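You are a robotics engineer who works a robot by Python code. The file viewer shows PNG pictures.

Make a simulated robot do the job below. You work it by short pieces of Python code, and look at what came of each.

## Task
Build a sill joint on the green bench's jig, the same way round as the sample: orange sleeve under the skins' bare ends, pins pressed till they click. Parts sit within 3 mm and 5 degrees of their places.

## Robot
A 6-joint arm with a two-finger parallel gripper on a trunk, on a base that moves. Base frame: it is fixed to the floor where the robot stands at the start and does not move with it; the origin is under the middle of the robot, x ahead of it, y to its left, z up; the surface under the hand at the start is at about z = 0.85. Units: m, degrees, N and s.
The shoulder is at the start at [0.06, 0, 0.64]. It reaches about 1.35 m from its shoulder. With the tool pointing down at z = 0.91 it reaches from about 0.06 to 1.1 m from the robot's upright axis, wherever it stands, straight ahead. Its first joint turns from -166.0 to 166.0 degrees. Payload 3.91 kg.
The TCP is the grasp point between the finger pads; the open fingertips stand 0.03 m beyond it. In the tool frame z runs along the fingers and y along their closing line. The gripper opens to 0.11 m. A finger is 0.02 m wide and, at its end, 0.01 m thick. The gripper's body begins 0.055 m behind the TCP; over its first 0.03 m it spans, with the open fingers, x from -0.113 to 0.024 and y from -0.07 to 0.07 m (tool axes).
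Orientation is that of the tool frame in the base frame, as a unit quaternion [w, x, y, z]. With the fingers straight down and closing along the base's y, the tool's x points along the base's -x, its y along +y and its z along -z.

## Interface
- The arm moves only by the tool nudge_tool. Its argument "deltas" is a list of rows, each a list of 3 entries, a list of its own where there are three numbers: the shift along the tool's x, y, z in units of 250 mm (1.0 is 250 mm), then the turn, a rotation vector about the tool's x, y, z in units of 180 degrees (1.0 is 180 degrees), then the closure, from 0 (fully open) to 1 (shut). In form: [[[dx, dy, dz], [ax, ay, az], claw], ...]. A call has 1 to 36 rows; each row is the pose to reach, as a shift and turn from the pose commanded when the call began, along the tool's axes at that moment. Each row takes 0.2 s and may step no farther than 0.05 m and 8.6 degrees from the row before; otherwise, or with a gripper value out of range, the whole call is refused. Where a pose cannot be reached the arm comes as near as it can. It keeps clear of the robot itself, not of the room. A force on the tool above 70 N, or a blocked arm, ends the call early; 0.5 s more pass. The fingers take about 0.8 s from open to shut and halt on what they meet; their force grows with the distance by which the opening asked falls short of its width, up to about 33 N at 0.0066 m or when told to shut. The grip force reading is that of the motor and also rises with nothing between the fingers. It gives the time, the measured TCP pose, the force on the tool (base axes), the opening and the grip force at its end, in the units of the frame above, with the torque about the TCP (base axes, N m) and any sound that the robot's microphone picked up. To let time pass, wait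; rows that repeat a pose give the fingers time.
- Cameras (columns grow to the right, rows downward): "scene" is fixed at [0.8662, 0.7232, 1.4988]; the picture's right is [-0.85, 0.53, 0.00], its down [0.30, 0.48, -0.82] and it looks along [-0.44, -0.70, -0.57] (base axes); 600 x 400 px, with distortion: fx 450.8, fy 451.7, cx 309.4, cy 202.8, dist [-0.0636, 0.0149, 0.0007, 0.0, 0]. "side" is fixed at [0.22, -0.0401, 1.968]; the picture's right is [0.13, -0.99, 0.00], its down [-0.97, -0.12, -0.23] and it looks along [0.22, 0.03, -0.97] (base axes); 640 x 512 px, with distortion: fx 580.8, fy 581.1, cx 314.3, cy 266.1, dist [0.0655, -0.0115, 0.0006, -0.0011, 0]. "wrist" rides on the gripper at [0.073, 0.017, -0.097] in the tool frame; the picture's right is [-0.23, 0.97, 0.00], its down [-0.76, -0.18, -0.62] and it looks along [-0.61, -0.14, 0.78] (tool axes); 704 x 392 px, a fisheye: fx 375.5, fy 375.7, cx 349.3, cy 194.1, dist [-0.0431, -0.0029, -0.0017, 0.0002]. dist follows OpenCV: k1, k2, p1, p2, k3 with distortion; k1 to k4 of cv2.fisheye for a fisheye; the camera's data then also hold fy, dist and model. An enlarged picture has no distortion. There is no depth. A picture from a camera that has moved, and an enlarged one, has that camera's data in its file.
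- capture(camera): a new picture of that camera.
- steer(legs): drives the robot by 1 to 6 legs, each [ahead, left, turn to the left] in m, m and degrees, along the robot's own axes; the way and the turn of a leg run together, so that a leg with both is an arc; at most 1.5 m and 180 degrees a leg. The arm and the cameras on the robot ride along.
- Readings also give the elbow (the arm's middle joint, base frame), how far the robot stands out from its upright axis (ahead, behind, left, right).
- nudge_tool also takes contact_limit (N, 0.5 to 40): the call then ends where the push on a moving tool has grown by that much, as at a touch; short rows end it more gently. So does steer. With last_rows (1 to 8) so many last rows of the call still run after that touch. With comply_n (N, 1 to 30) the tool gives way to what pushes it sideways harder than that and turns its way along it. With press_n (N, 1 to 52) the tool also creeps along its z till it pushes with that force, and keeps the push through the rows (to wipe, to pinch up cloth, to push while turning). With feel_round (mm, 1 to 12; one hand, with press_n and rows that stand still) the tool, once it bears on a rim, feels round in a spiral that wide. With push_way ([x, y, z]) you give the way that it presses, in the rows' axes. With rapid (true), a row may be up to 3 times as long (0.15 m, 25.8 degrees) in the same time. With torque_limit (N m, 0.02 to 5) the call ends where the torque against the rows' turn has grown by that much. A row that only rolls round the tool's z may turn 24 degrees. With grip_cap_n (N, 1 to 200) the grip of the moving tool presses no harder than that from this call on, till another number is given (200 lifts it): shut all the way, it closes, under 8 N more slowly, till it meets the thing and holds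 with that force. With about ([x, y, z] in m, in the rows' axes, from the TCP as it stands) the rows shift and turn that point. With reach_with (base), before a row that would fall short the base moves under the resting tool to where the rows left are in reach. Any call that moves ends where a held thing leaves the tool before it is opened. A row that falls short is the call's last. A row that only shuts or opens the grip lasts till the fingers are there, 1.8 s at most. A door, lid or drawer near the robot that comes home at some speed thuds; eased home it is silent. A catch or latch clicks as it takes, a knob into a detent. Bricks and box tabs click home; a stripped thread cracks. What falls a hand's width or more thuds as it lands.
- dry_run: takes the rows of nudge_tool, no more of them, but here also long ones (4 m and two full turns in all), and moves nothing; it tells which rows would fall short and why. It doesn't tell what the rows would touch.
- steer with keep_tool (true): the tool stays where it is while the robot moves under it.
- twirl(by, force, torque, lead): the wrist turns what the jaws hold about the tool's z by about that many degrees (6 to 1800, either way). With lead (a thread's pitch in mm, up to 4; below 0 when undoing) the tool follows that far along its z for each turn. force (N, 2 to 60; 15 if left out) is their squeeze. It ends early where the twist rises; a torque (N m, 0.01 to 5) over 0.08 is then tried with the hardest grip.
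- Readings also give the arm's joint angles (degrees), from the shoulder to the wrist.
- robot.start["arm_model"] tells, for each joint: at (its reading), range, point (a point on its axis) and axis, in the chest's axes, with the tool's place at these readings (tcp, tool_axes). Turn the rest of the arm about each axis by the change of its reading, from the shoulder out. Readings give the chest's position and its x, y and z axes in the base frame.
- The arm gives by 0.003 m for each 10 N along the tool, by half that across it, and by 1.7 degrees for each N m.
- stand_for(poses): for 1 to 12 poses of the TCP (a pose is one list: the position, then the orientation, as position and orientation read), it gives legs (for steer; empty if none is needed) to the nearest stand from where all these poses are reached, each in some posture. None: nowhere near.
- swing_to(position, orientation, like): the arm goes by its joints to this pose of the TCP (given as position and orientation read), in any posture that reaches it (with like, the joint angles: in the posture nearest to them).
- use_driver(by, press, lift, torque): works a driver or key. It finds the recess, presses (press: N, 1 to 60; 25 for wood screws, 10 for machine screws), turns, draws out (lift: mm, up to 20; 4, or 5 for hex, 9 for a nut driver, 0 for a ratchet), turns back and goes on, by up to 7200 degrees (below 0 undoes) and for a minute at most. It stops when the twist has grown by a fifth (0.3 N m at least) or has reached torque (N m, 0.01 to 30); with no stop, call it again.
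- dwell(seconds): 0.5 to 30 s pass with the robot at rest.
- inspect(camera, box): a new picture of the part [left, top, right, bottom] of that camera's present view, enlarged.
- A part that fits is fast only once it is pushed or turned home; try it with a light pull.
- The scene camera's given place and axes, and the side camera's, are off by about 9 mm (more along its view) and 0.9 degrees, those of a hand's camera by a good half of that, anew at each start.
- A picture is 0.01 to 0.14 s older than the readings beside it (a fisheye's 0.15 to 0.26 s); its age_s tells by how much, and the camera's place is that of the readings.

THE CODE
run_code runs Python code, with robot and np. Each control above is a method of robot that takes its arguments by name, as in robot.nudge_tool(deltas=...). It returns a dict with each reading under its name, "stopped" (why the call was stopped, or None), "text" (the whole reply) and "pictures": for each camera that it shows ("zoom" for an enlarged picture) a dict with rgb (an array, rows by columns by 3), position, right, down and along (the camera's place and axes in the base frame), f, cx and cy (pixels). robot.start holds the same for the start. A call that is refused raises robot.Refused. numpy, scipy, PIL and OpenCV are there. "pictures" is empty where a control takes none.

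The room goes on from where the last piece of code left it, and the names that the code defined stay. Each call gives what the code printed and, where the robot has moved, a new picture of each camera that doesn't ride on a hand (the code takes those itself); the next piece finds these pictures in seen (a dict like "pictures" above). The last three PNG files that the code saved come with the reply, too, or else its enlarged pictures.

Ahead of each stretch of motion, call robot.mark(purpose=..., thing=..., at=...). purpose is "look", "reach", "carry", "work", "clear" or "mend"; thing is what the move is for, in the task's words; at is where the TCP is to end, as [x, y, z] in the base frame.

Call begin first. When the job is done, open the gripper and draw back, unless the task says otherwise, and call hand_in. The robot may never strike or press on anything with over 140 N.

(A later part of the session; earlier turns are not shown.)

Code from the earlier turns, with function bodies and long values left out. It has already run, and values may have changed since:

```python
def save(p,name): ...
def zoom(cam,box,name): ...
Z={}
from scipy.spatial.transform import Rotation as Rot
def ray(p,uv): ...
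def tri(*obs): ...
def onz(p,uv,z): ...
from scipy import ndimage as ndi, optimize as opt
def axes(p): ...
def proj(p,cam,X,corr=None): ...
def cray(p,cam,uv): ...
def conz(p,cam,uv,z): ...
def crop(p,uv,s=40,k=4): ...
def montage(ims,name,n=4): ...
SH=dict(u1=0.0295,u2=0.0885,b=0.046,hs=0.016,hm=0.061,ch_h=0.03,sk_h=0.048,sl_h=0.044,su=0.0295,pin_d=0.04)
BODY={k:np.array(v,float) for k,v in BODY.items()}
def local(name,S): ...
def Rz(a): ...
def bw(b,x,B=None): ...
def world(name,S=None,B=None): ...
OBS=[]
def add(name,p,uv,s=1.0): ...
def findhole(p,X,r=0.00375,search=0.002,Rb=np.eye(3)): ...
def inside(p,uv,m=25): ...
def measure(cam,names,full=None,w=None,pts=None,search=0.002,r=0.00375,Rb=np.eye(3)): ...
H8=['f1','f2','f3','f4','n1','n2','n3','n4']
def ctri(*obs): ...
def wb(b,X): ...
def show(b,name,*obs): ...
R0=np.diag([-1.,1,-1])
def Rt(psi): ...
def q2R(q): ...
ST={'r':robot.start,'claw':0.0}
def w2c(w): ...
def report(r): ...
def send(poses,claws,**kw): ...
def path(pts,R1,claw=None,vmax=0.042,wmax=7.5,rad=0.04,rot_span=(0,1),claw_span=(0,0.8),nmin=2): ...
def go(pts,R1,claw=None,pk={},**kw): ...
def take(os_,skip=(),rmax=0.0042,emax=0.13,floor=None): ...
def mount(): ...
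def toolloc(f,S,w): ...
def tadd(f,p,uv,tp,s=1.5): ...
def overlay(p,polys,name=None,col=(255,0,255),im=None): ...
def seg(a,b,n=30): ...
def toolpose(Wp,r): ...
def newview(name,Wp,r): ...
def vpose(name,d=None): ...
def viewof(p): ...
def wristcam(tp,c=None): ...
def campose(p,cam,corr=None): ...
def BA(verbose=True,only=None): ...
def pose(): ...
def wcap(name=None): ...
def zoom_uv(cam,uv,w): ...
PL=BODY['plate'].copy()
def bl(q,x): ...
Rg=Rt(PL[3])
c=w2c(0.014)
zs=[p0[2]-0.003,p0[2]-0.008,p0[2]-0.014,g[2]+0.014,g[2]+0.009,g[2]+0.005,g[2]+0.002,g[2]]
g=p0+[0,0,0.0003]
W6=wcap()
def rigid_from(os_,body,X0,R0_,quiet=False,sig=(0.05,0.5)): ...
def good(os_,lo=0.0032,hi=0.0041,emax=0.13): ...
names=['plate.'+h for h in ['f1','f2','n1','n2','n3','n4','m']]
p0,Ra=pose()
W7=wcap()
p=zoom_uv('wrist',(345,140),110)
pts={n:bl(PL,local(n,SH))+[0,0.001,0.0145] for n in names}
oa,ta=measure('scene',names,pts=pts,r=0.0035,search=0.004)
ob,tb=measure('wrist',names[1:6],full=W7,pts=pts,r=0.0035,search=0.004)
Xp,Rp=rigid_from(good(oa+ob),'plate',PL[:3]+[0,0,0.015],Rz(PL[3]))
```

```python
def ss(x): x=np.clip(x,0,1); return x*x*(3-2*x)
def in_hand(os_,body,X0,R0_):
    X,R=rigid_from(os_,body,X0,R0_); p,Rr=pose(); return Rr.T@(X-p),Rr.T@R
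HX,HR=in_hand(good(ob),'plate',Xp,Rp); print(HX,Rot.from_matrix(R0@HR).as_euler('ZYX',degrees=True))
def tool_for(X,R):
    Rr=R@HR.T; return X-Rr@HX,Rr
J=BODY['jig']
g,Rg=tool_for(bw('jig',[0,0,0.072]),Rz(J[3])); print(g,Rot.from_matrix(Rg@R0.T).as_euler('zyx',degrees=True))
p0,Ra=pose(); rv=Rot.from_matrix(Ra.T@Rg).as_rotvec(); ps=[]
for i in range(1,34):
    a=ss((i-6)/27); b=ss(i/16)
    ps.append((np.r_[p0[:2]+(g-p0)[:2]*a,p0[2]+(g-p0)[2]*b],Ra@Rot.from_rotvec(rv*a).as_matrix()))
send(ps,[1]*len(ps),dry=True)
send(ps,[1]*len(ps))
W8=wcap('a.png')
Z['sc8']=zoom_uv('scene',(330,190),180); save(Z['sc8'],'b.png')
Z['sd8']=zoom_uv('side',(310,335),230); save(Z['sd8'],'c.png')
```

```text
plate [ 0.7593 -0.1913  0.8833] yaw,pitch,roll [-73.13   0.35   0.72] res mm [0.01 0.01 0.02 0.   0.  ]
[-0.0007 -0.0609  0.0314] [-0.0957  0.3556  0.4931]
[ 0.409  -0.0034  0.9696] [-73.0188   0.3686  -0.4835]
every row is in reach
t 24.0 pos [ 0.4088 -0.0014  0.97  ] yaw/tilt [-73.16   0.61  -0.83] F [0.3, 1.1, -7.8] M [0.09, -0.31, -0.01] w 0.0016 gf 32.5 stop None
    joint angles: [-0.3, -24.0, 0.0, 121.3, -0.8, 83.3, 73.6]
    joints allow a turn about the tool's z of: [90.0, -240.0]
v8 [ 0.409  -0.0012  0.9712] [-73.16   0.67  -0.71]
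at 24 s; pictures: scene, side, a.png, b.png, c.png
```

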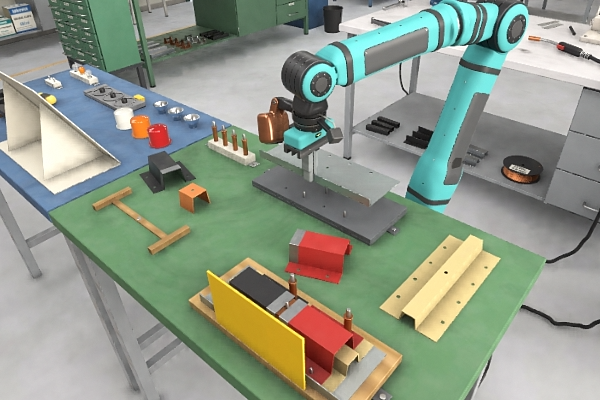

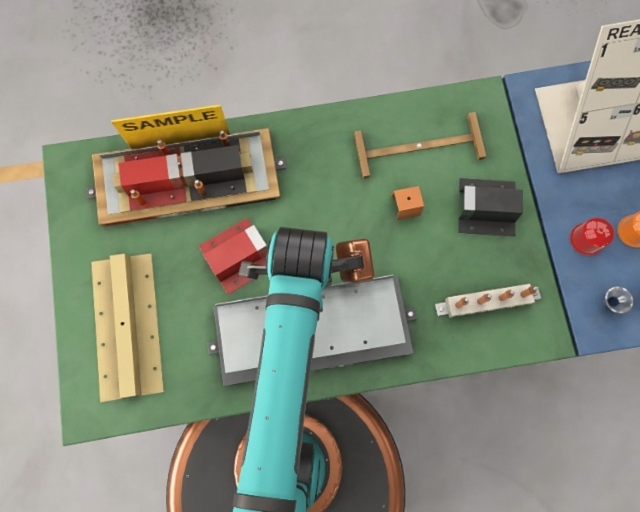

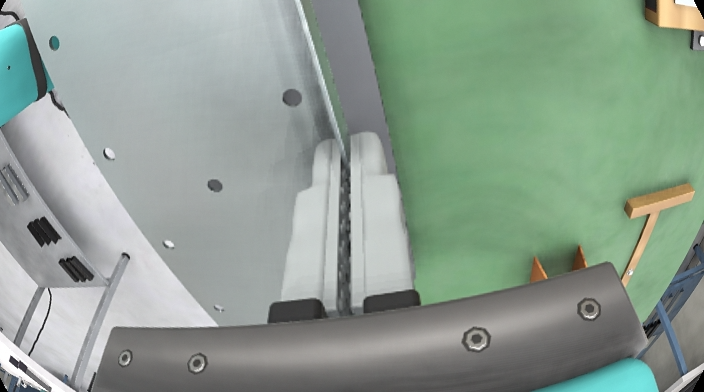

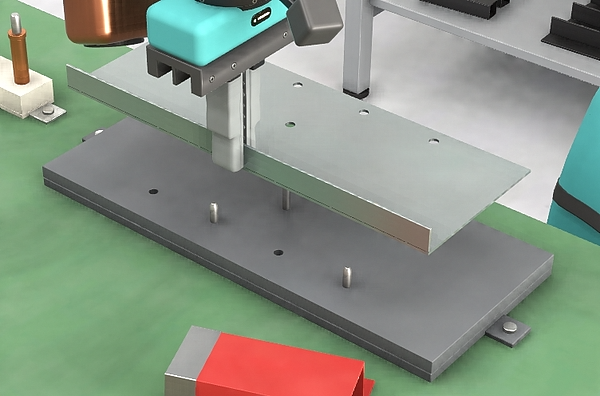

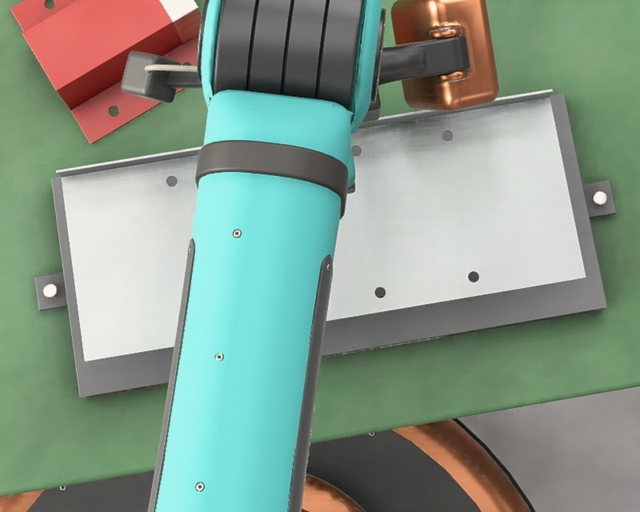

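```python
def held_guess():
    p,R=pose(); return p+R@HX,R@HR
def sight(body,cams,X,R,r=0.0035,search=0.003,full=None,name='a.png'):
    O=[];Tl=[]
    for cam,hs in cams.items():
        ns=[body+'.'+h for h in hs]; pts={n:X+R@local(n,SH) for n in ns}
        o,t=measure(cam,ns,full=(full if cam=='wrist' else None),pts=pts,r=r,search=search,Rb=R); O+=o;Tl+=t
    if name: montage(Tl,name,6)
    return O
def injig(X,R,lab=''):
    Rj=Rz(BODY['jig'][3]); print(lab,'in jig mm',(wb('jig',X)*1e3).round(2),'yaw,pitch,roll',Rot.from_matrix(Rj.T@R).as_euler('ZYX',degrees=True).round(2))
X,R=held_guess(); injig(X,R,'guess')
O=sight('plate',{'scene':['n1','n2','n3','m'],'side':['f1','f4','n3','n4'],'wrist':['f2','n1','n2','n3','n4','m']},X,R,full=W8,search=0.004)
Xf,Rf=rigid_from(good([o for o in O if o[1]['cam']!='wrist']),'fixed',X,R); injig(Xf,Rf,'fixed')
Xw,Rw=rigid_from(good([o for o in O if o[1]['cam']=='wrist']),'wrist',X,R); injig(Xw,Rw,'wrist')
p,Rr=pose(); print(Rr.T@(Xw-p),Rot.from_matrix(R0@Rr.T@Rw).as_euler('ZYX',degrees=True))
p=zoom_uv('wrist',(345,140),110); save(p,'c.png')
p=zoom_uv('scene',(325,215),60); save(p,'b.png')
```

```text
guess in jig mm [-2.18  0.48 73.95] yaw,pitch,roll [-0.14 -0.13 -0.35]
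fixed [ 0.3504 -0.0192  0.9398] yaw,pitch,roll [-73.29  -0.17  -0.56] res mm [0.02 0.01 0.12 0.06 0.03 0.06 0.07]
fixed in jig mm [-2.97  0.53 73.05] yaw,pitch,roll [-0.17 -0.17 -0.56]
wrist [ 0.3505 -0.02    0.9407] yaw,pitch,roll [-73.26  -0.12  -0.36] res mm [0.02 0.03 0.04 0.01 0.01 0.02]
wrist in jig mm [-2.19  0.47 73.89] yaw,pitch,roll [-0.14 -0.12 -0.36]
[-0.0007 -0.0609  0.0314] [-0.0977  0.3667  0.4878]
at 24 s; pictures: a.png, c.png, b.png
```

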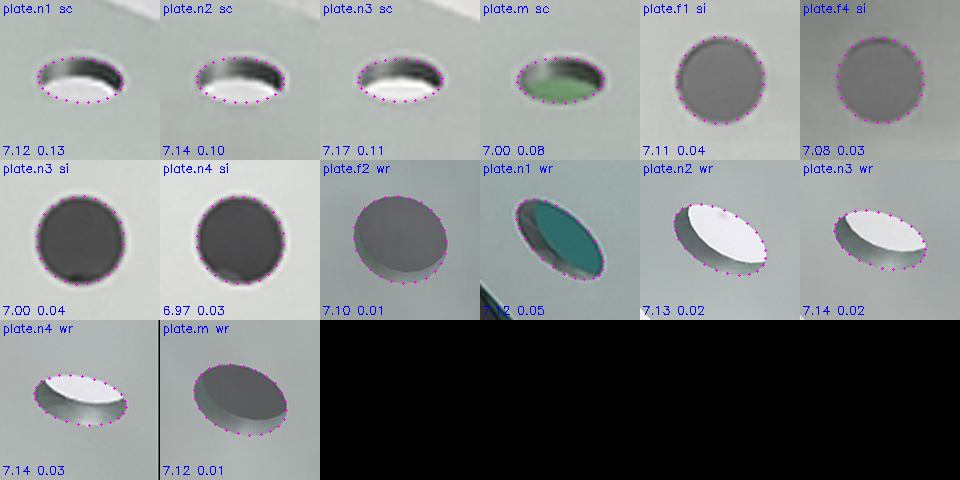

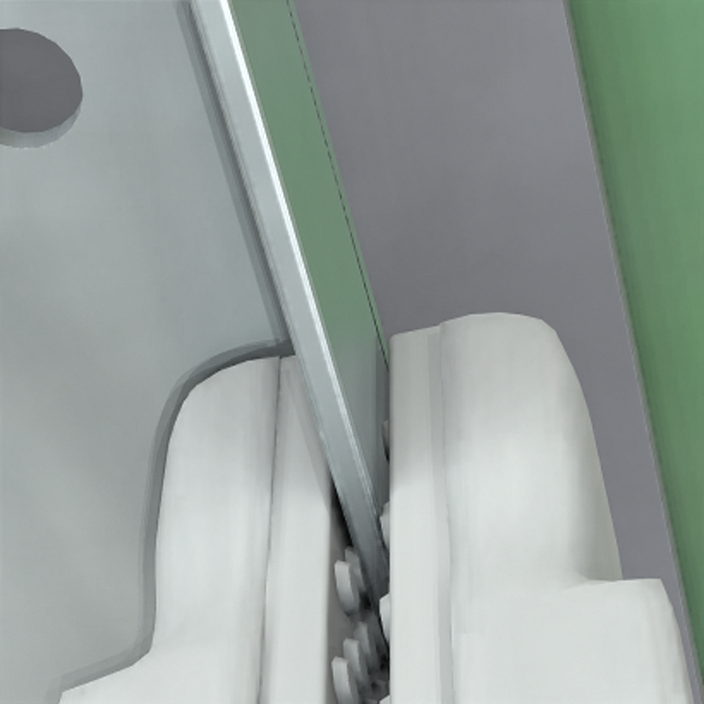

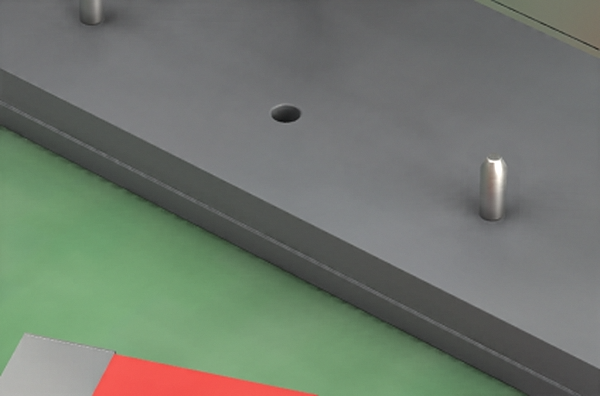

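```python
def settle_to(X,R,target,n=5,yaw=True,hold=1,claw=None,mid=None,**kw):
    """shift the held part from X (yaw of R) to target, lateral part first"""
    p0,Ra=pose(); dy=(BODY['jig'][3]-Rot.from_matrix(R).as_euler('ZYX',degrees=True)[0]) if yaw is True else float(yaw)
    dy=(dy+90)%180-90
    d=target-X; ps=[]
    for i in range(1,n+1):
        a=ss(i/(mid or n)); b=ss(i/n) if n<8 else min(1,(i-0.5)/(n-1))
        Q=Rz(dy*a); ps.append((X+np.r_[d[:2]*a,d[2]*b]+Q@(p0-X),Q@Ra))
    ps+= [ps[-1]]*hold
    return send(ps,[ST['claw'] if claw is None else claw]*len(ps),**kw)
robot.mark(purpose='carry',thing='grey plate',at=list(map(float,bw('jig',[0,0.0608,0.034]))))
settle_to(Xf,Rf,bw('jig',[0,0,0.0645]),n=4,mid=3)
def look_plate(X,R):
    O=sight('plate',{'scene':['n1','n2','n3'],'side':['f1','f4','n3','n4']},X,R,search=0.003)
    Xf,Rf=rigid_from(good(O,emax=0.16),'fixed',X,R); injig(Xf,Rf,'fixed'); return Xf,Rf
Xf,Rf=look_plate(bw('jig',[0,0,0.0645]),Rf)
```

```text
t 25.0 pos [ 0.4102 -0.0037  0.961 ] yaw/tilt [-73.16   0.61  -0.83] F [0.0, 0.3, -8.1] M [0.08, -0.33, -0.01] w 0.0016 gf 33.0 stop None
    joint angles: [0.2, -23.9, 0.0, 122.2, -0.8, 82.3, 73.1]
    joints allow a turn about the tool's z of: [100.0, -240.0]
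fixed [ 0.3504 -0.0223  0.9313] yaw,pitch,roll [-73.3   -0.27  -0.51] res mm [0.03 0.02 0.03 0.03 0.03 0.05]
fixed in jig mm [-0.04 -0.36 64.46] yaw,pitch,roll [-0.18 -0.27 -0.51]
at 25 s; pictures: scene, side, a.png
```

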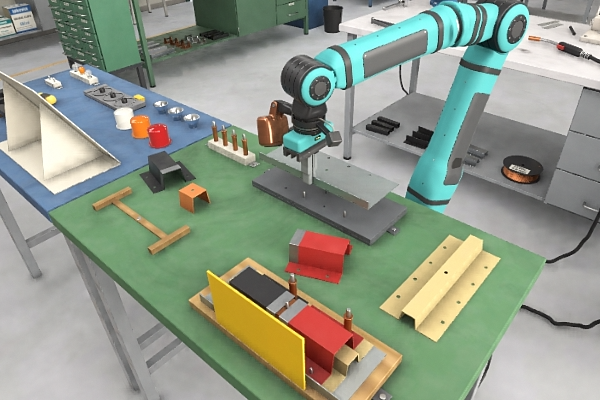

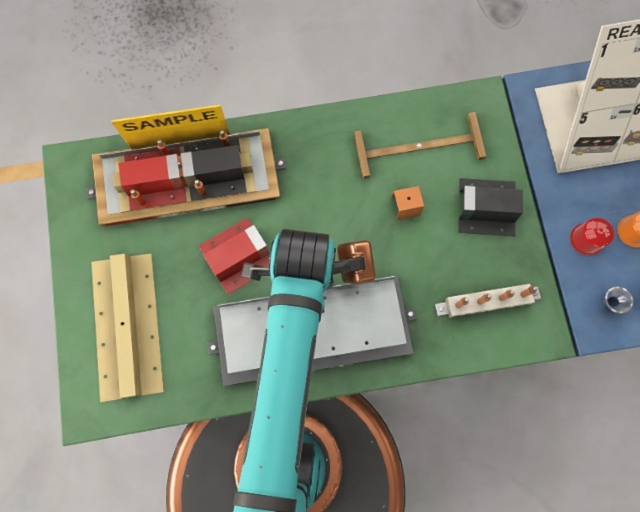

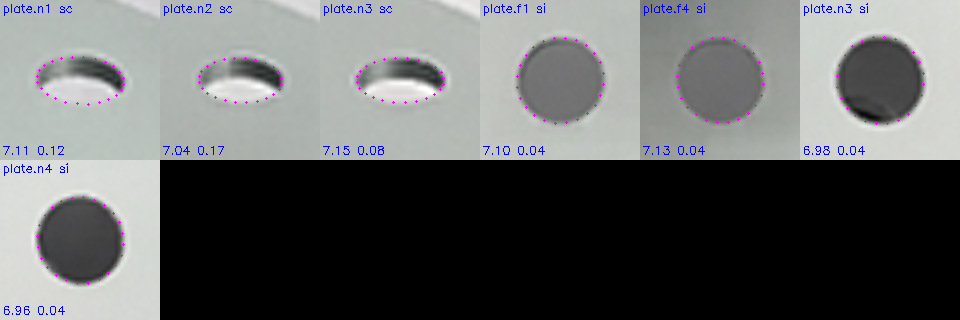

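```python
def lower(X,R,zs,xy=(0,0),dyaw=0,**kw):
    p0,Ra=pose(); ps=[]; z0=wb('jig',X)[2]
    for i,z in enumerate(zs):
        T_=bw('jig',[xy[0],xy[1],z]); a=min(1,(i+1)/2); Q=Rz(dyaw*a); d=T_-X
        ps.append((X+np.r_[d[:2]*a,d[2]]+Q@(p0-X),Q@Ra))
    return send(ps,[ST['claw']]*len(ps),**kw)
zs=np.array([63,61,59,57,54,49,44,39,34,29,25,22,20,18,16,14,11,8,5.5,3.5,2,1,1])*1e-3
lower(Xf,Rf,zs,dyaw=0.2,contact_limit=6)
p0,_=pose(); Xg=bw('jig',[0,0,p0[2]-0.961+0.0645])
Xf,Rf=look_plate(Xg,Rz(BODY['jig'][3]))
p=zoom_uv('scene',(330,200),160); save(p,'b.png')
```

```text
t 29.8 pos [ 0.4092 -0.0041  0.9003] yaw/tilt [-72.75   0.96  -0.72] F [-0.9, 0.1, -1.3] M [0.09, -0.31, -0.07] w 0.0016 gf 33.2 stop None
    joint angles: [0.3, -23.0, 0.0, 128.1, -0.7, 75.7, 72.6]
    joints allow a turn about the tool's z of: [100.0, -240.0]
fixed [ 0.3508 -0.0227  0.8695] yaw,pitch,roll [-72.91   0.17  -0.67] res mm [0.03 0.03 0.03 0.04 0.04]
fixed in jig mm [ 0.49 -0.12  2.67] yaw,pitch,roll [ 0.2   0.17 -0.67]
at 30 s; pictures: scene, side, a.png, b.png
```

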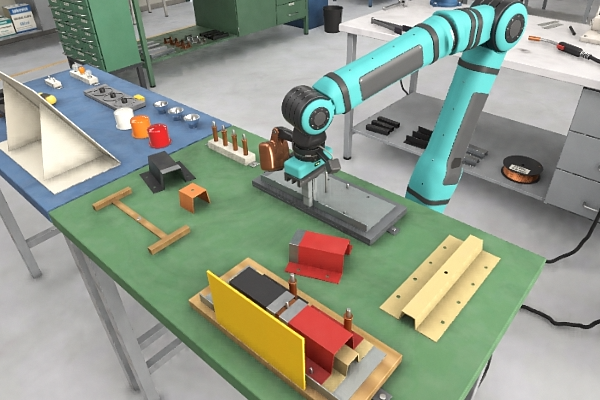

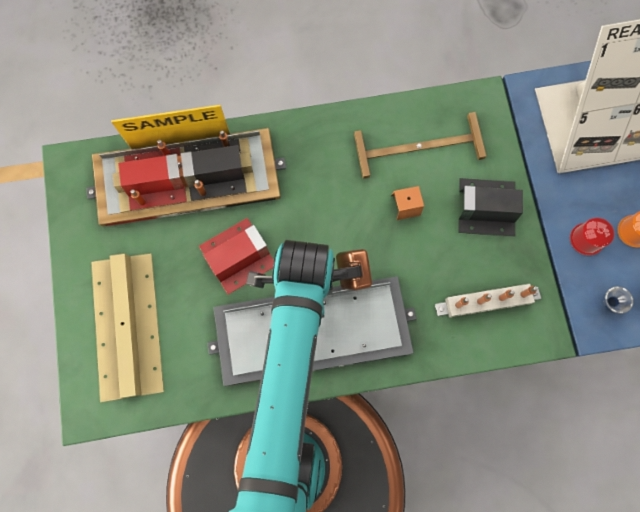

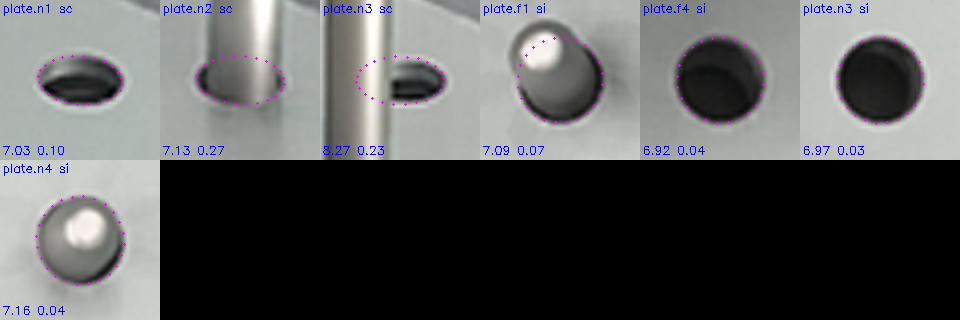

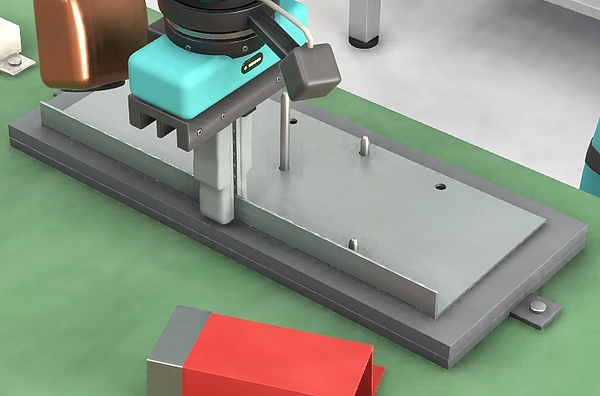

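```python
# freeze the plate's first sightings as a reference for the cameras
p0,Ra=pose()
robot.mark(purpose='clear',thing='grey plate',at=list(map(float,p0+[0,0,0.05])))
send([(p0,Ra),(p0+[0,0,0.001],Ra)],[w2c(0.016)]*2)
C=BODY['chan']; g=bw('chan',[0,0,0.035])
robot.mark(purpose='reach',thing='tan channel',at=list(map(float,g)))
p0,Ra=pose()
go([p0+[0,0,0.075],g+[0,0,0.085],g],Rt(C[3]),w2c(0.056),pk=dict(rad=0.045,rot_span=(0.1,0.85),claw_span=(0.12,0.7),vmax=0.04))
W9=wcap('a.png')
o,t=measure('wrist',['chan.'+h for h in H8+['m']],full=W9,search=0.004,r=0.0035); montage(t,'b.png',5)
p=zoom_uv('scene',(440,270),130); save(p,'c.png'); Z['sc9']=p
```

```text
t 31.6 pos [ 0.4097 -0.0036  0.9001] yaw/tilt [-72.75   1.05  -0.65] F [-1.2, -0.5, 3.9] M [0.02, 0.07, -0.03] w 0.0161 gf 0.5 stop None
    joint angles: [0.2, -22.9, 0.0, 128.0, -0.8, 75.8, 72.7]
    joints allow a turn about the tool's z of: [100.0, -240.0]
t 35.8 pos [0.3171 0.3339 0.8832] yaw/tilt [15.74 -0.23  0.03] F [0.3, -0.1, 0.1] M [-0.01, -0.03, -0.02] w 0.0563 gf 0.0 stop None
    joint angles: [-52.5, -15.4, 0.0, 124.4, -0.3, 70.8, 36.9]
    joints allow a turn about the tool's z of: [130.0, -210.0]
v9 [0.3164 0.3337 0.8835] [15.81 -0.21  0.03]
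out chan.f1
out chan.n1
at 36 s; pictures: scene, side, a.png, b.png, c.png
```

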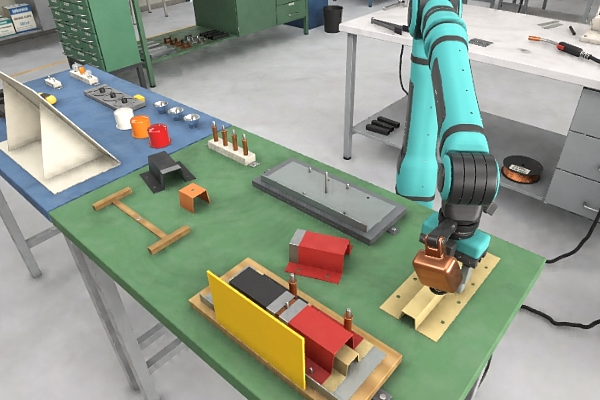

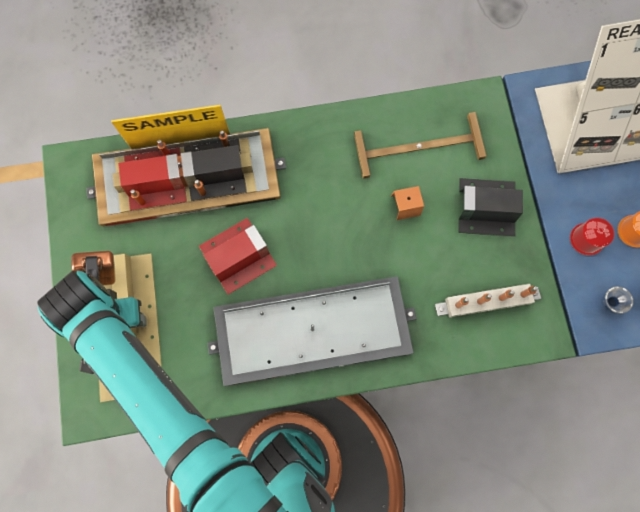

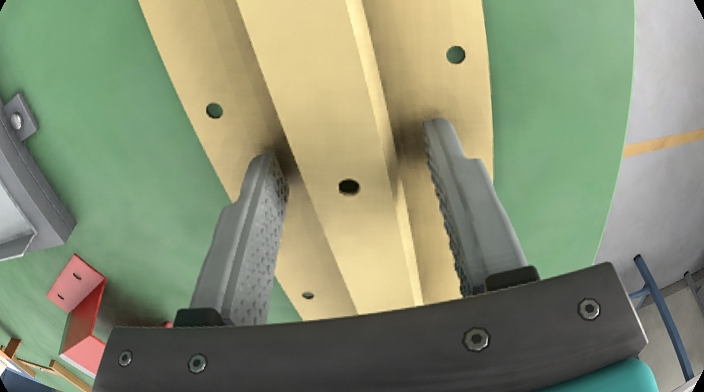

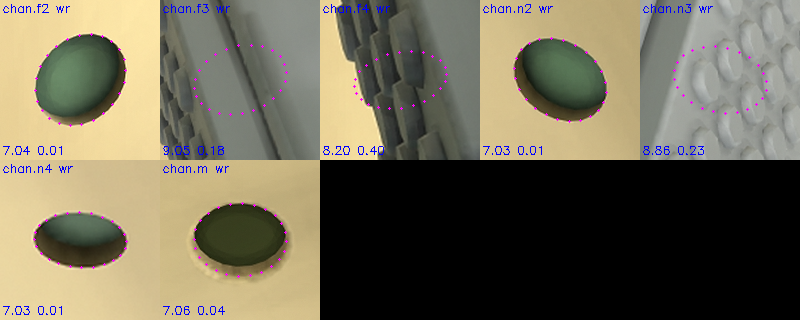

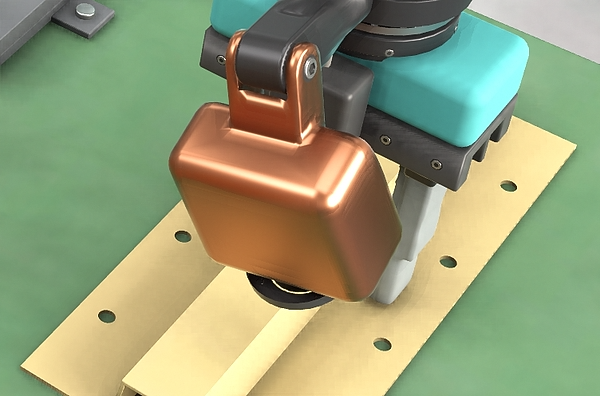

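```python
take([x for x in o if x[0] in('chan.f2','chan.n2','chan.n4')])
studs=['jig.f1s','jig.f3s','jig.n2s','jig.n4s','jig.m']
os1,ts1=measure('side',studs,r=0.0016,search=0.001)
os2,ts2=measure('scene',studs,r=0.0016,search=0.001)
montage(ts1+ts2,'a.png',5)
for n,p,uv,rad,e in os1+os2: print(n,p['cam'],((wb('jig',conz(p,p['cam'],uv,world(n)[2]))-local(n,SH))*1e3).round(2))
```

```text
jig.f1s side [ 0.13 -0.03  0.  ]
jig.f3s side [0.01 0.01 0.  ]
jig.n2s side [0.08 0.06 0.  ]
jig.n4s side [-0.01  0.01  0.  ]
jig.m side [0.01 0.02 0.  ]
jig.f1s scene [-0.69  1.    0.  ]
jig.f3s scene [-0.56  0.9   0.  ]
jig.n2s scene [-0.41  0.67  0.  ]
jig.n4s scene [-0.63  0.65  0.  ]
jig.m scene [-0.34  0.64  0.  ]
at 36 s; pictures: a.png
```

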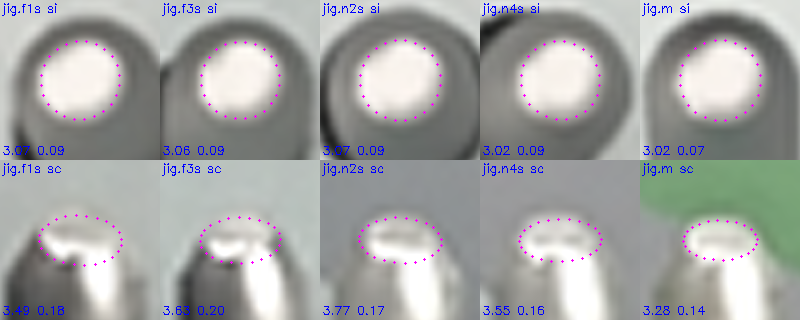

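```python
OBS[:]=[x for x in OBS if not(x[0] in studs and x[1]['cam']=='side')]
for n,p,uv,rad,e in os1: add(n,p,uv,0.5)
rr=BA()
p0,Ra=pose(); print((wb('chan',p0)*1e3).round(1))
send([(p0,Ra)]*3,[1]*3)
robot.mark(purpose='carry',thing='tan channel',at=list(map(float,bw('jig',[0,0,0.037]))))
p0,Ra=pose()
send([(p0+[0,0,z],Ra) for z in (0.001,0.003,0.006,0.010,0.014,0.017,0.018,0.018)],[1]*8)
W10=wcap('b.png')
X=BODY['chan'][:3]+[0,0,pose()[0][2]-p0[2]]; R=Rz(BODY['chan'][3])
O=sight('chan',{'wrist':['f2','n2','n4','f4'],'scene':['f1','f2','f3','f4','n4'],'side':['n3','n4','n2']},X,R,full=W10)
```

```text
scene [-1.37 -0.01  0.83] [ 2.1  4.2 18.1] +- [0.04 0.06 0.05] [1.2 1.  1.1]
side [-0.1  -0.02 -0.02] [ 3.1 -0.7 -2.9] +- [0.07 0.06 0.06] [1.2 1.5 1.3]
wrist [-0.49 -0.2   0.22] [-0.5 -7.6  2.1] +- [0.08 0.08 0.07] [0.2 0.3 0.7]
{'u1': 30.04, 'u2': 90.09, 'b': 46.04, 'hs': 16.32, 'hm': 60.48, 'ch_h': 24.88, 'sk_h': 48.0, 'sl_h': 44.0, 'su': 29.5, 'pin_d': 41.97, 'sx': 22.97, 'sy1': 25.19, 'sy2': 45.93, 'sz': -63.63, 'fx': 9.45, 'fo': 0.69, 'fz': 29.88}
jig [  0.3501  -0.0227   0.8662 -73.0501] +- [0.0005 0.0005 0.0008 0.0785]
plate [  0.7574  -0.1915   0.8646 -73.0543] +- [0.0004 0.0005 0.0008 0.0697]
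sleeve [  0.6264  -0.1767   0.8913 -71.    ] +- [ 0.0005  0.0005  0.0008 60.    ]
chan [ 0.3155  0.3326  0.8502 16.0074] +- [0.0007 0.0007 0.0008 0.0705]
red [  0.4791   0.1442   0.8502 -50.847 ] +- [0.0005 0.0005 0.0008 0.1427]
blk [  0.6436  -0.3392   0.8502 -86.7346] +- [0.0005 0.0005 0.0008 0.1089]
rack [  0.4508  -0.3524   0.9322 -73.0247] +- [0.0007 0.0009 0.0011 0.5957]
v5 [ 0.8161 -0.1727  0.8965] [-73.03  -0.11  -0.32] read-true [ 0.  -0.3 -0.4] cam-true [-0.   0.3  0.4] rot [-0.  0.  0.]
v6 [ 0.8164 -0.1715  0.8973] [-73.08  -0.28  -0.23] read-true [ 0.3  0.4 -0. ] cam-true [-0.3 -0.4  0. ] rot [-0. -0.  0.]
v7 [ 0.8172 -0.1728  0.9149] [-73.04  -0.22   0.06] read-true [ 0.2  0.9 -0.2] cam-true [-0.2 -0.9  0.2] rot [-0. -0. -0.]
v8 [ 0.409  -0.0012  0.9712] [-73.16   0.67  -0.71] read-true [-0.2 -0.2 -1.2] cam-true [0.2 0.2 1.2] rot [ 0. -0.  0.]
v9 [0.3165 0.3338 0.8843] [15.8  -0.27 -0.  ] read-true [ 0.6  0.1 -1.1] cam-true [-0.8 -0.3 -0.4] rot [-0.03 -0.06 -0.02]
rms mm 0.1614210738421233 worst [('jig.n2s', 'scene', 0.58), ('rack.p2', 'side', 0.5), ('rack.p4', 'scene', 0.46), ('tool.s3', 'scene', 0.46), ('rack.p4', 'side', 0.45), ('tool.s1', 'scene', 0.44), ('tool.s2', 'scene', 0.42), ('rack.p1', 'scene', 0.4)]
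[ 1.3  0.8 34. ]
t 36.8 pos [0.3173 0.3336 0.8832] yaw/tilt [15.74 -0.21  0.14] F [-1.1, 0.7, 0.4] M [0.21, -0.04, -0.01] w 0.0345 gf 32.9 stop None
    mean force: [-0.79, 0.66, 0.02]
    joint angles: [-52.4, -15.4, 0.0, 124.4, -0.2, 70.8, 36.7]
    joints allow a turn about the tool's z of: [130.0, -210.0]
t 38.9 pos [0.3174 0.3322 0.9015] yaw/tilt [15.74 -0.23  0.03] F [0.5, 0.1, -6.4] M [-0.02, 0.01, 0.03] w 0.0345 gf 33.0 stop None
    joint angles: [-52.5, -16.0, 0.0, 122.9, -0.2, 72.9, 36.8]
    joints allow a turn about the tool's z of: [130.0, -210.0]
v10 [0.3168 0.3321 0.9015] [15.85 -0.15 -0.06]
at 39 s; pictures: scene, side, b.png, a.png
```

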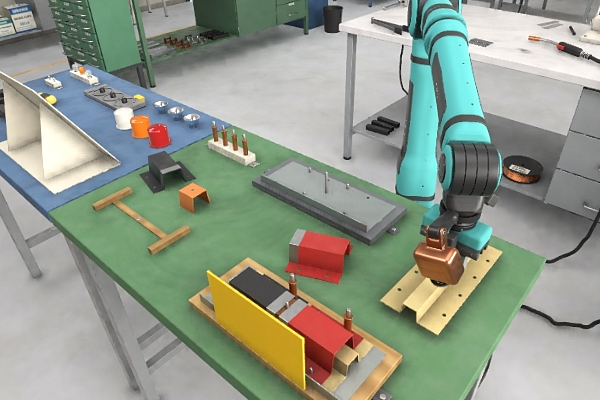

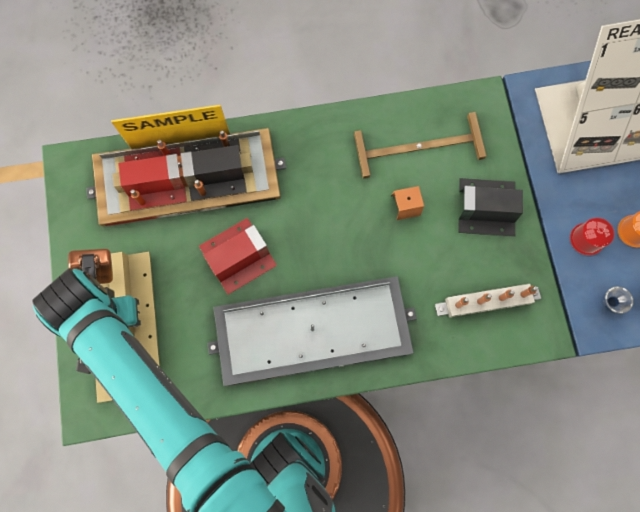

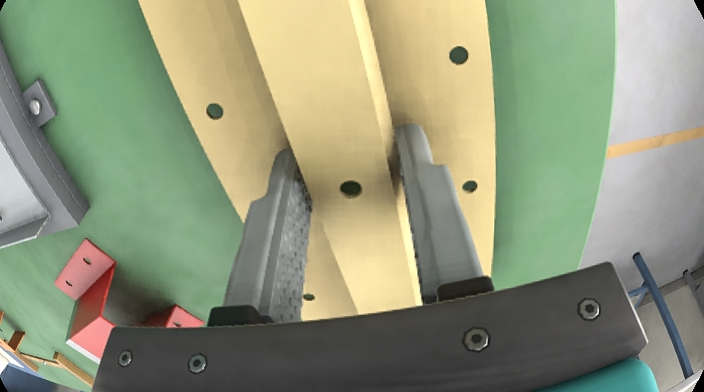

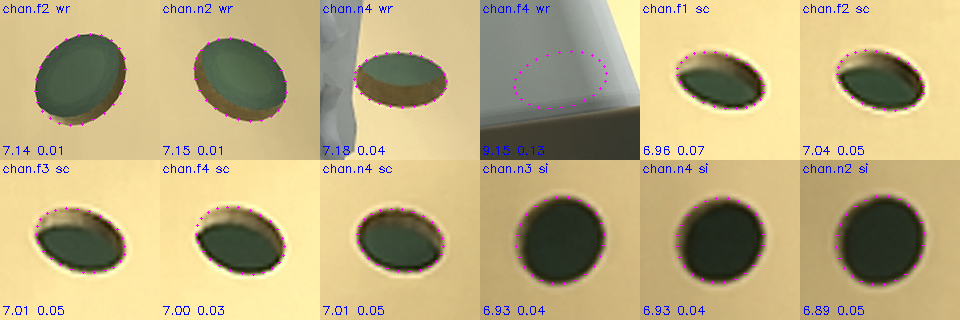

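```python
O2=sight('chan',{'wrist':['f3']},X,R,full=W10,name=None)
HX,HR=in_hand(good([x for x in O+O2 if x[1]['cam']=='wrist']),'chan',X,R); print(HX,Rot.from_matrix(R0@HR).as_euler('ZYX',degrees=True))
rigid_from(good([x for x in O if x[1]['cam']!='wrist']),'fixed',X,R)
J=BODY['jig']
g,Rg=tool_for(bw('jig',[0,0,0.045]),Rz(J[3])); print(g)
p0,Ra=pose(); zt=g[2]+0.036
go([np.r_[p0[:2],zt],np.r_[g[:2],zt],g],Rg,pk=dict(rad=[0.05,0.018],rot_span=(0.08,0.8),vmax=0.026,wmax=6.5))
W11=wcap('b.png')
def look_chan(X,R,full=None,cams=None):
    O=sight('chan',cams or {'scene':['f1','f2','f4','n1','n2'],'side':['f1','f4','n1','n3','n4']},X,R,search=0.003,full=full)
    Xf,Rf=rigid_from(good(O,emax=0.14),'fixed',X,R); injig(Xf,Rf,'fixed'); return Xf,Rf
X,R=held_guess(); injig(X,R,'guess')
Xf,Rf=look_chan(X,R)
```

```text
chan [0.3153 0.3316 0.8689] yaw,pitch,roll [15.96  0.13 -0.09] res mm [0.02 0.02 0.03 0.04]
[ 0.0017 -0.0001  0.0327] [0.1113 0.2631 0.0061]
fixed [0.3147 0.3318 0.8678] yaw,pitch,roll [15.92  0.04 -0.11] res mm [0.02 0.02 0.03 0.02 0.01 0.04 0.04 0.03]
[ 0.3506 -0.0241  0.9438]
t 43.6 pos [ 0.3511 -0.0244  0.9447] yaw/tilt [-73.08  -0.51  -0.66] F [0.1, -0.1, -6.7] M [-0.02, 0.02, 0.01] w 0.0345 gf 33.0 stop None
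    joint angles: [4.4, -30.3, 0.0, 127.7, -0.5, 82.1, 68.8]
    joints allow a turn about the tool's z of: [100.0, -240.0]
v11 [ 0.3509 -0.0247  0.9441] [-73.06  -0.33  -0.43]
guess in jig mm [ 0.71  0.2  45.25] yaw,pitch,roll [ 0.1  -0.24  0.2 ]
fixed [ 0.3496 -0.022   0.9108] yaw,pitch,roll [-73.01  -0.39   0.81] res mm [0.04 0.07 0.12 0.11 0.07 0.02]
fixed in jig mm [-0.84 -0.26 44.69] yaw,pitch,roll [ 0.04 -0.39  0.81]
at 44 s; pictures: scene, side, b.png, a.png
```

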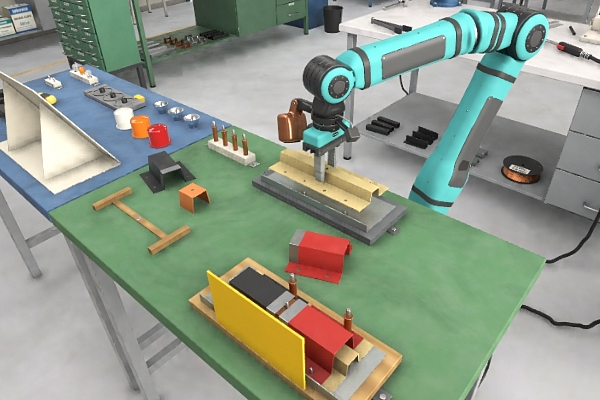

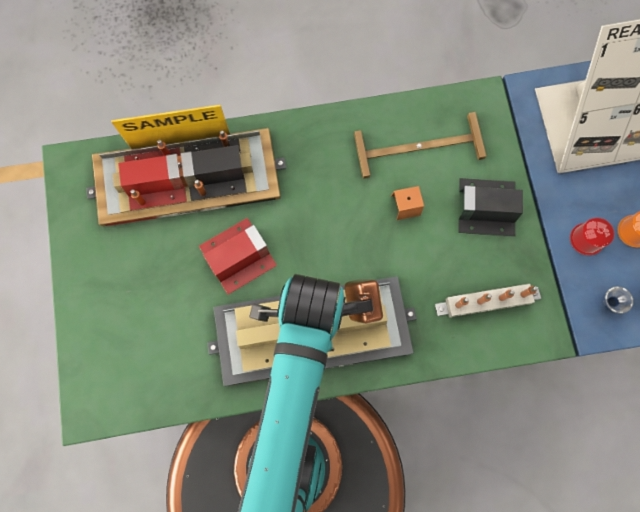

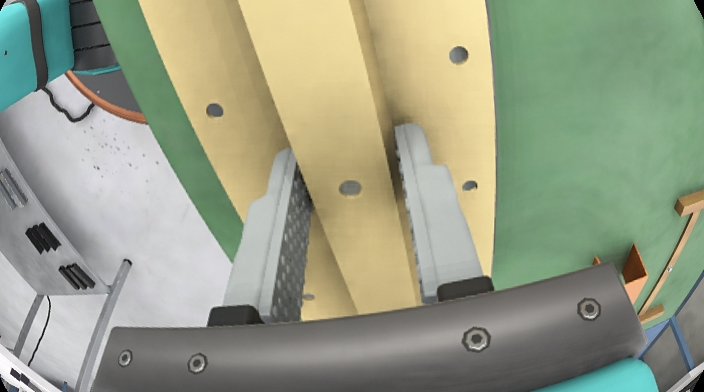

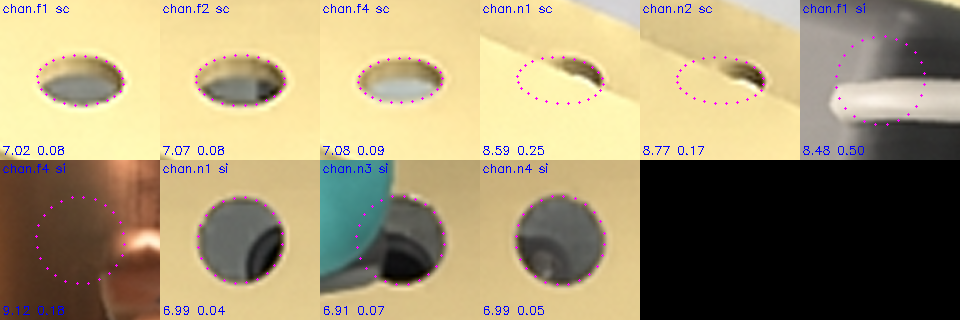

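```python
zs=np.array([43,41,39,37,35,33,30,26,22.5,20,18,16,14,11,8,6,4.5,3.2,3.2])*1e-3
lower(Xf,Rf,zs,xy=(0.0001,0.0001),contact_limit=7)
p0,_=pose(); Xg=bw('jig',[0,0,p0[2]-0.9441+0.0447])
Xf,Rf=look_chan(Xg,Rz(BODY['jig'][3]),cams={'scene':['f2','f4','n1'],'side':['n1','n3','n4']})
p=zoom_uv('scene',(330,200),160); save(p,'b.png')
```

```text
t 47.5 pos [ 0.3509 -0.0245  0.9033] yaw/tilt [-73.08  -0.35  -0.69] F [1.2, -1.2, -2.6] M [0.02, -0.08, -0.03] w 0.0345 gf 33.0 stop None
    joint angles: [4.5, -29.8, 0.0, 131.7, -0.5, 77.8, 68.7]
    joints allow a turn about the tool's z of: [100.0, -240.0]
fixed [ 0.3497 -0.023   0.8703] yaw,pitch,roll [-73.1    0.19  -0.05] res mm [0.01 0.01 0.  ]
fixed in jig mm [ 0.2  -0.45  4.11] yaw,pitch,roll [-0.05  0.19 -0.05]
at 48 s; pictures: scene, side, a.png, b.png
```

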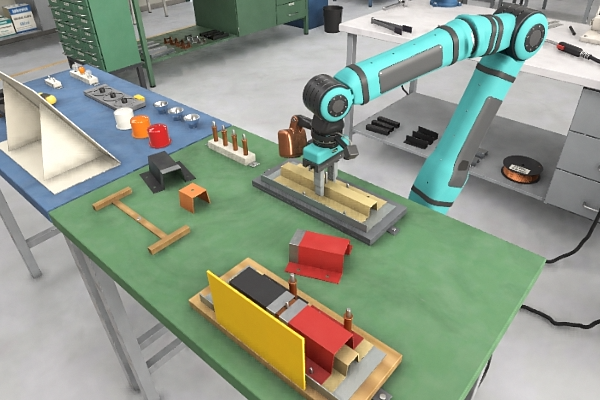

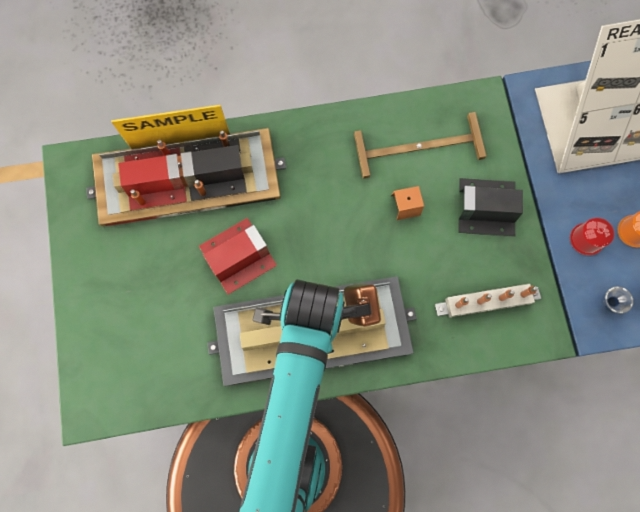

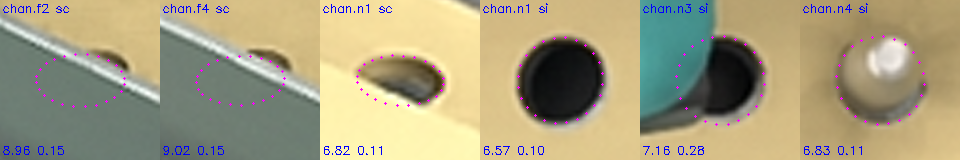

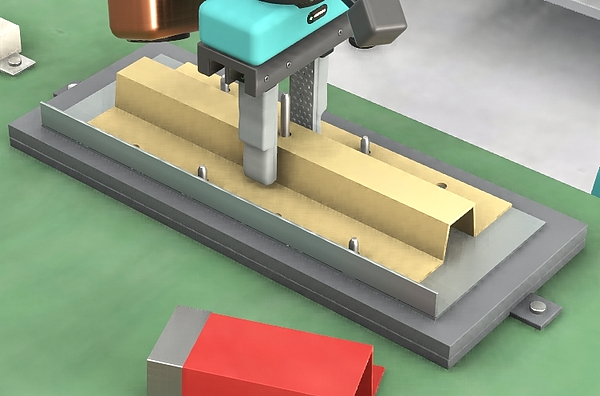

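```python
p0,Ra=pose()
robot.mark(purpose='clear',thing='tan channel',at=list(map(float,p0+[0,0,0.07])))
send([(p0,Ra)],[w2c(0.05)])
S=BODY['sleeve']; g=bw('sleeve',[0,0,0.007])
robot.mark(purpose='reach',thing='orange sleeve',at=list(map(float,g)))
p0,Ra=pose()
go([p0+[0,0,0.085],g+[0,0,0.075],g],Rt(S[3]),w2c(0.07),pk=dict(rad=[0.025,0.04],rot_span=(0.2,0.8),claw_span=(0.15,0.6),vmax=0.038))
W12=wcap('a.png')
p=zoom_uv('scene',(193,190),100); save(p,'c.png'); Z['sc12']=p
p=zoom_uv('wrist',(350,170),300); save(p,'b.png'); Z['w12']=p
print((wb('sleeve',pose()[0])*1e3).round(1))
```

```text
t 49.0 pos [ 0.351  -0.0247  0.9033] yaw/tilt [-73.08  -0.35  -0.69] F [0.3, -0.4, -0.3] M [0.0, 0.01, 0.0] w 0.0503 gf 0.0 stop None
    mean force: [-0.11, -0.06, -1.58]
    joint angles: [4.6, -29.8, 0.0, 131.7, -0.5, 77.7, 68.7]
    joints allow a turn about the tool's z of: [100.0, -240.0]
t 53.3 pos [ 0.6289 -0.1755  0.895 ] yaw/tilt [-70.88   0.15   0.39] F [0.1, -0.1, 0.1] M [-0.01, 0.02, 0.01] w 0.0699 gf 0.0 stop None
    joint angles: [17.3, 1.2, 0.0, 107.1, 0.4, 71.8, 53.5]
    joints allow a turn about the tool's z of: [110.0, -220.0]
v12 [ 0.6281 -0.1758  0.8959] [-70.88   0.11   0.4 ]
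[-0.3  1.9  4.6]
at 53 s; pictures: scene, side, a.png, c.png, b.png
```

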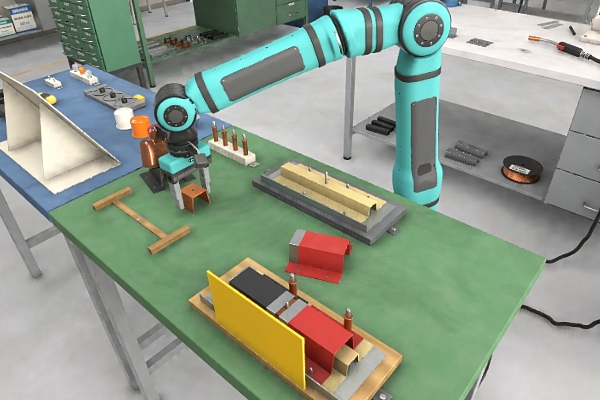

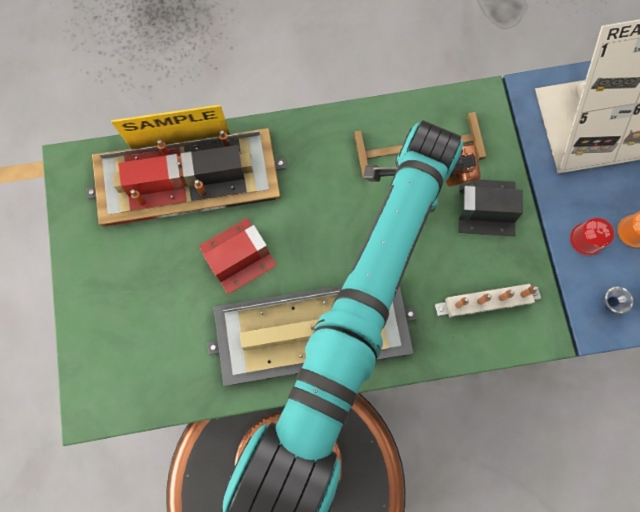

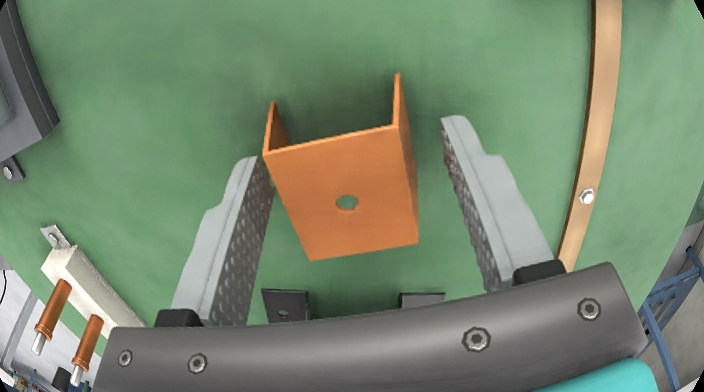

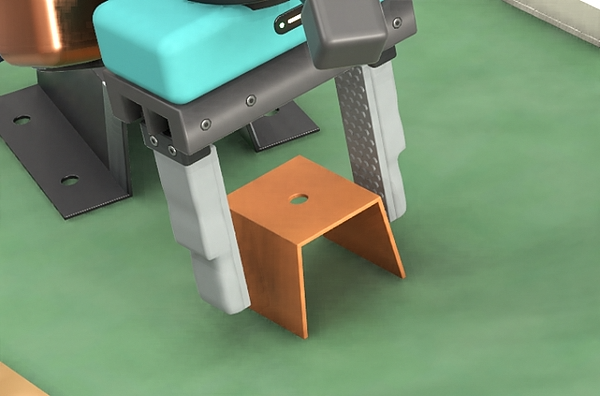

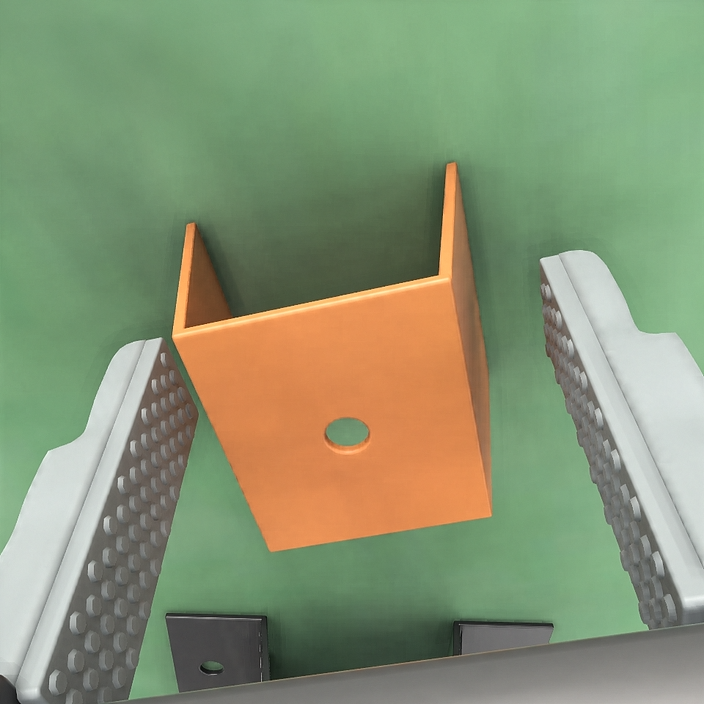

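```python
zt=BODY['sleeve'][2]
for uv,z in [((172,337),zt),((450,277),zt),((492,516),zt),((271,551),zt),((347.5,436),zt),((188,224),0.8482),((456,163),0.8482)]:
    print((wb('sleeve',conz(Z['w12'],'wrist',uv,z))*1e3).round(1))
p0,Ra=pose(); g=p0+Rz(S[3])@[0,-0.0015,0]
send([(g,Ra)]*3,[1]*3)
p0,Ra=pose(); HX=np.array([0,0,p0[2]-zt]); HX[0]=(Ra.T@(S[:3]-p0))[0]; HR=R0.copy()
g,Rg=tool_for(bw('jig',[0,0,0.069]),Rz(J[3])); print(g)
robot.mark(purpose='carry',thing='orange sleeve',at=list(map(float,g-[0,0,0.0215])))
zt=g[2]+0.052
go([np.r_[p0[:2],zt],np.r_[g[:2],zt],g],Rg,pk=dict(rad=[0.06,0.02],rot_span=(0.2,0.8),vmax=0.03))
W13=wcap('a.png')
p=zoom_uv('scene',(325,175),70); save(p,'c.png'); Z['sc13']=p
p=zoom_uv('wrist',(350,170),300); save(p,'b.png'); Z['w13']=p
```

```text
[-23.7 -21.2   0. ]
[-24.1  21.1   0. ]
[26.  21.2  0. ]
[ 25.9 -20.9   0. ]
[ 1.3 -0.   0. ]
[-23.6 -26.5 -43.1]
[-23.5  26.5 -43.1]
t 54.6 pos [ 0.6255 -0.1757  0.8971] yaw/tilt [-70.88  -0.11   0.35] F [0.2, -0.3, 0.9] M [0.03, 0.05, -0.01] w 0.0477 gf 32.6 stop None
    mean force: [0.3, 0.0, 0.4]
    joint angles: [17.4, 0.9, 0.0, 107.4, 0.4, 71.6, 53.4]
    joints allow a turn about the tool's z of: [110.0, -220.0]
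[ 0.3497 -0.0214  0.9409]
t 59.1 pos [ 0.3513 -0.0203  0.9418] yaw/tilt [-72.91   0.12   0.23] F [-0.4, -0.1, -1.6] M [0.01, 0.07, -0.01] w 0.0477 gf 32.8 stop None
    joint angles: [4.3, -30.0, 0.0, 127.8, 0.2, 82.3, 68.7]
    joints allow a turn about the tool's z of: [100.0, -240.0]
v13 [ 0.3512 -0.0207  0.9423] [-73.02   0.2    0.28]
at 59 s; pictures: scene, side, a.png, c.png, b.png
```

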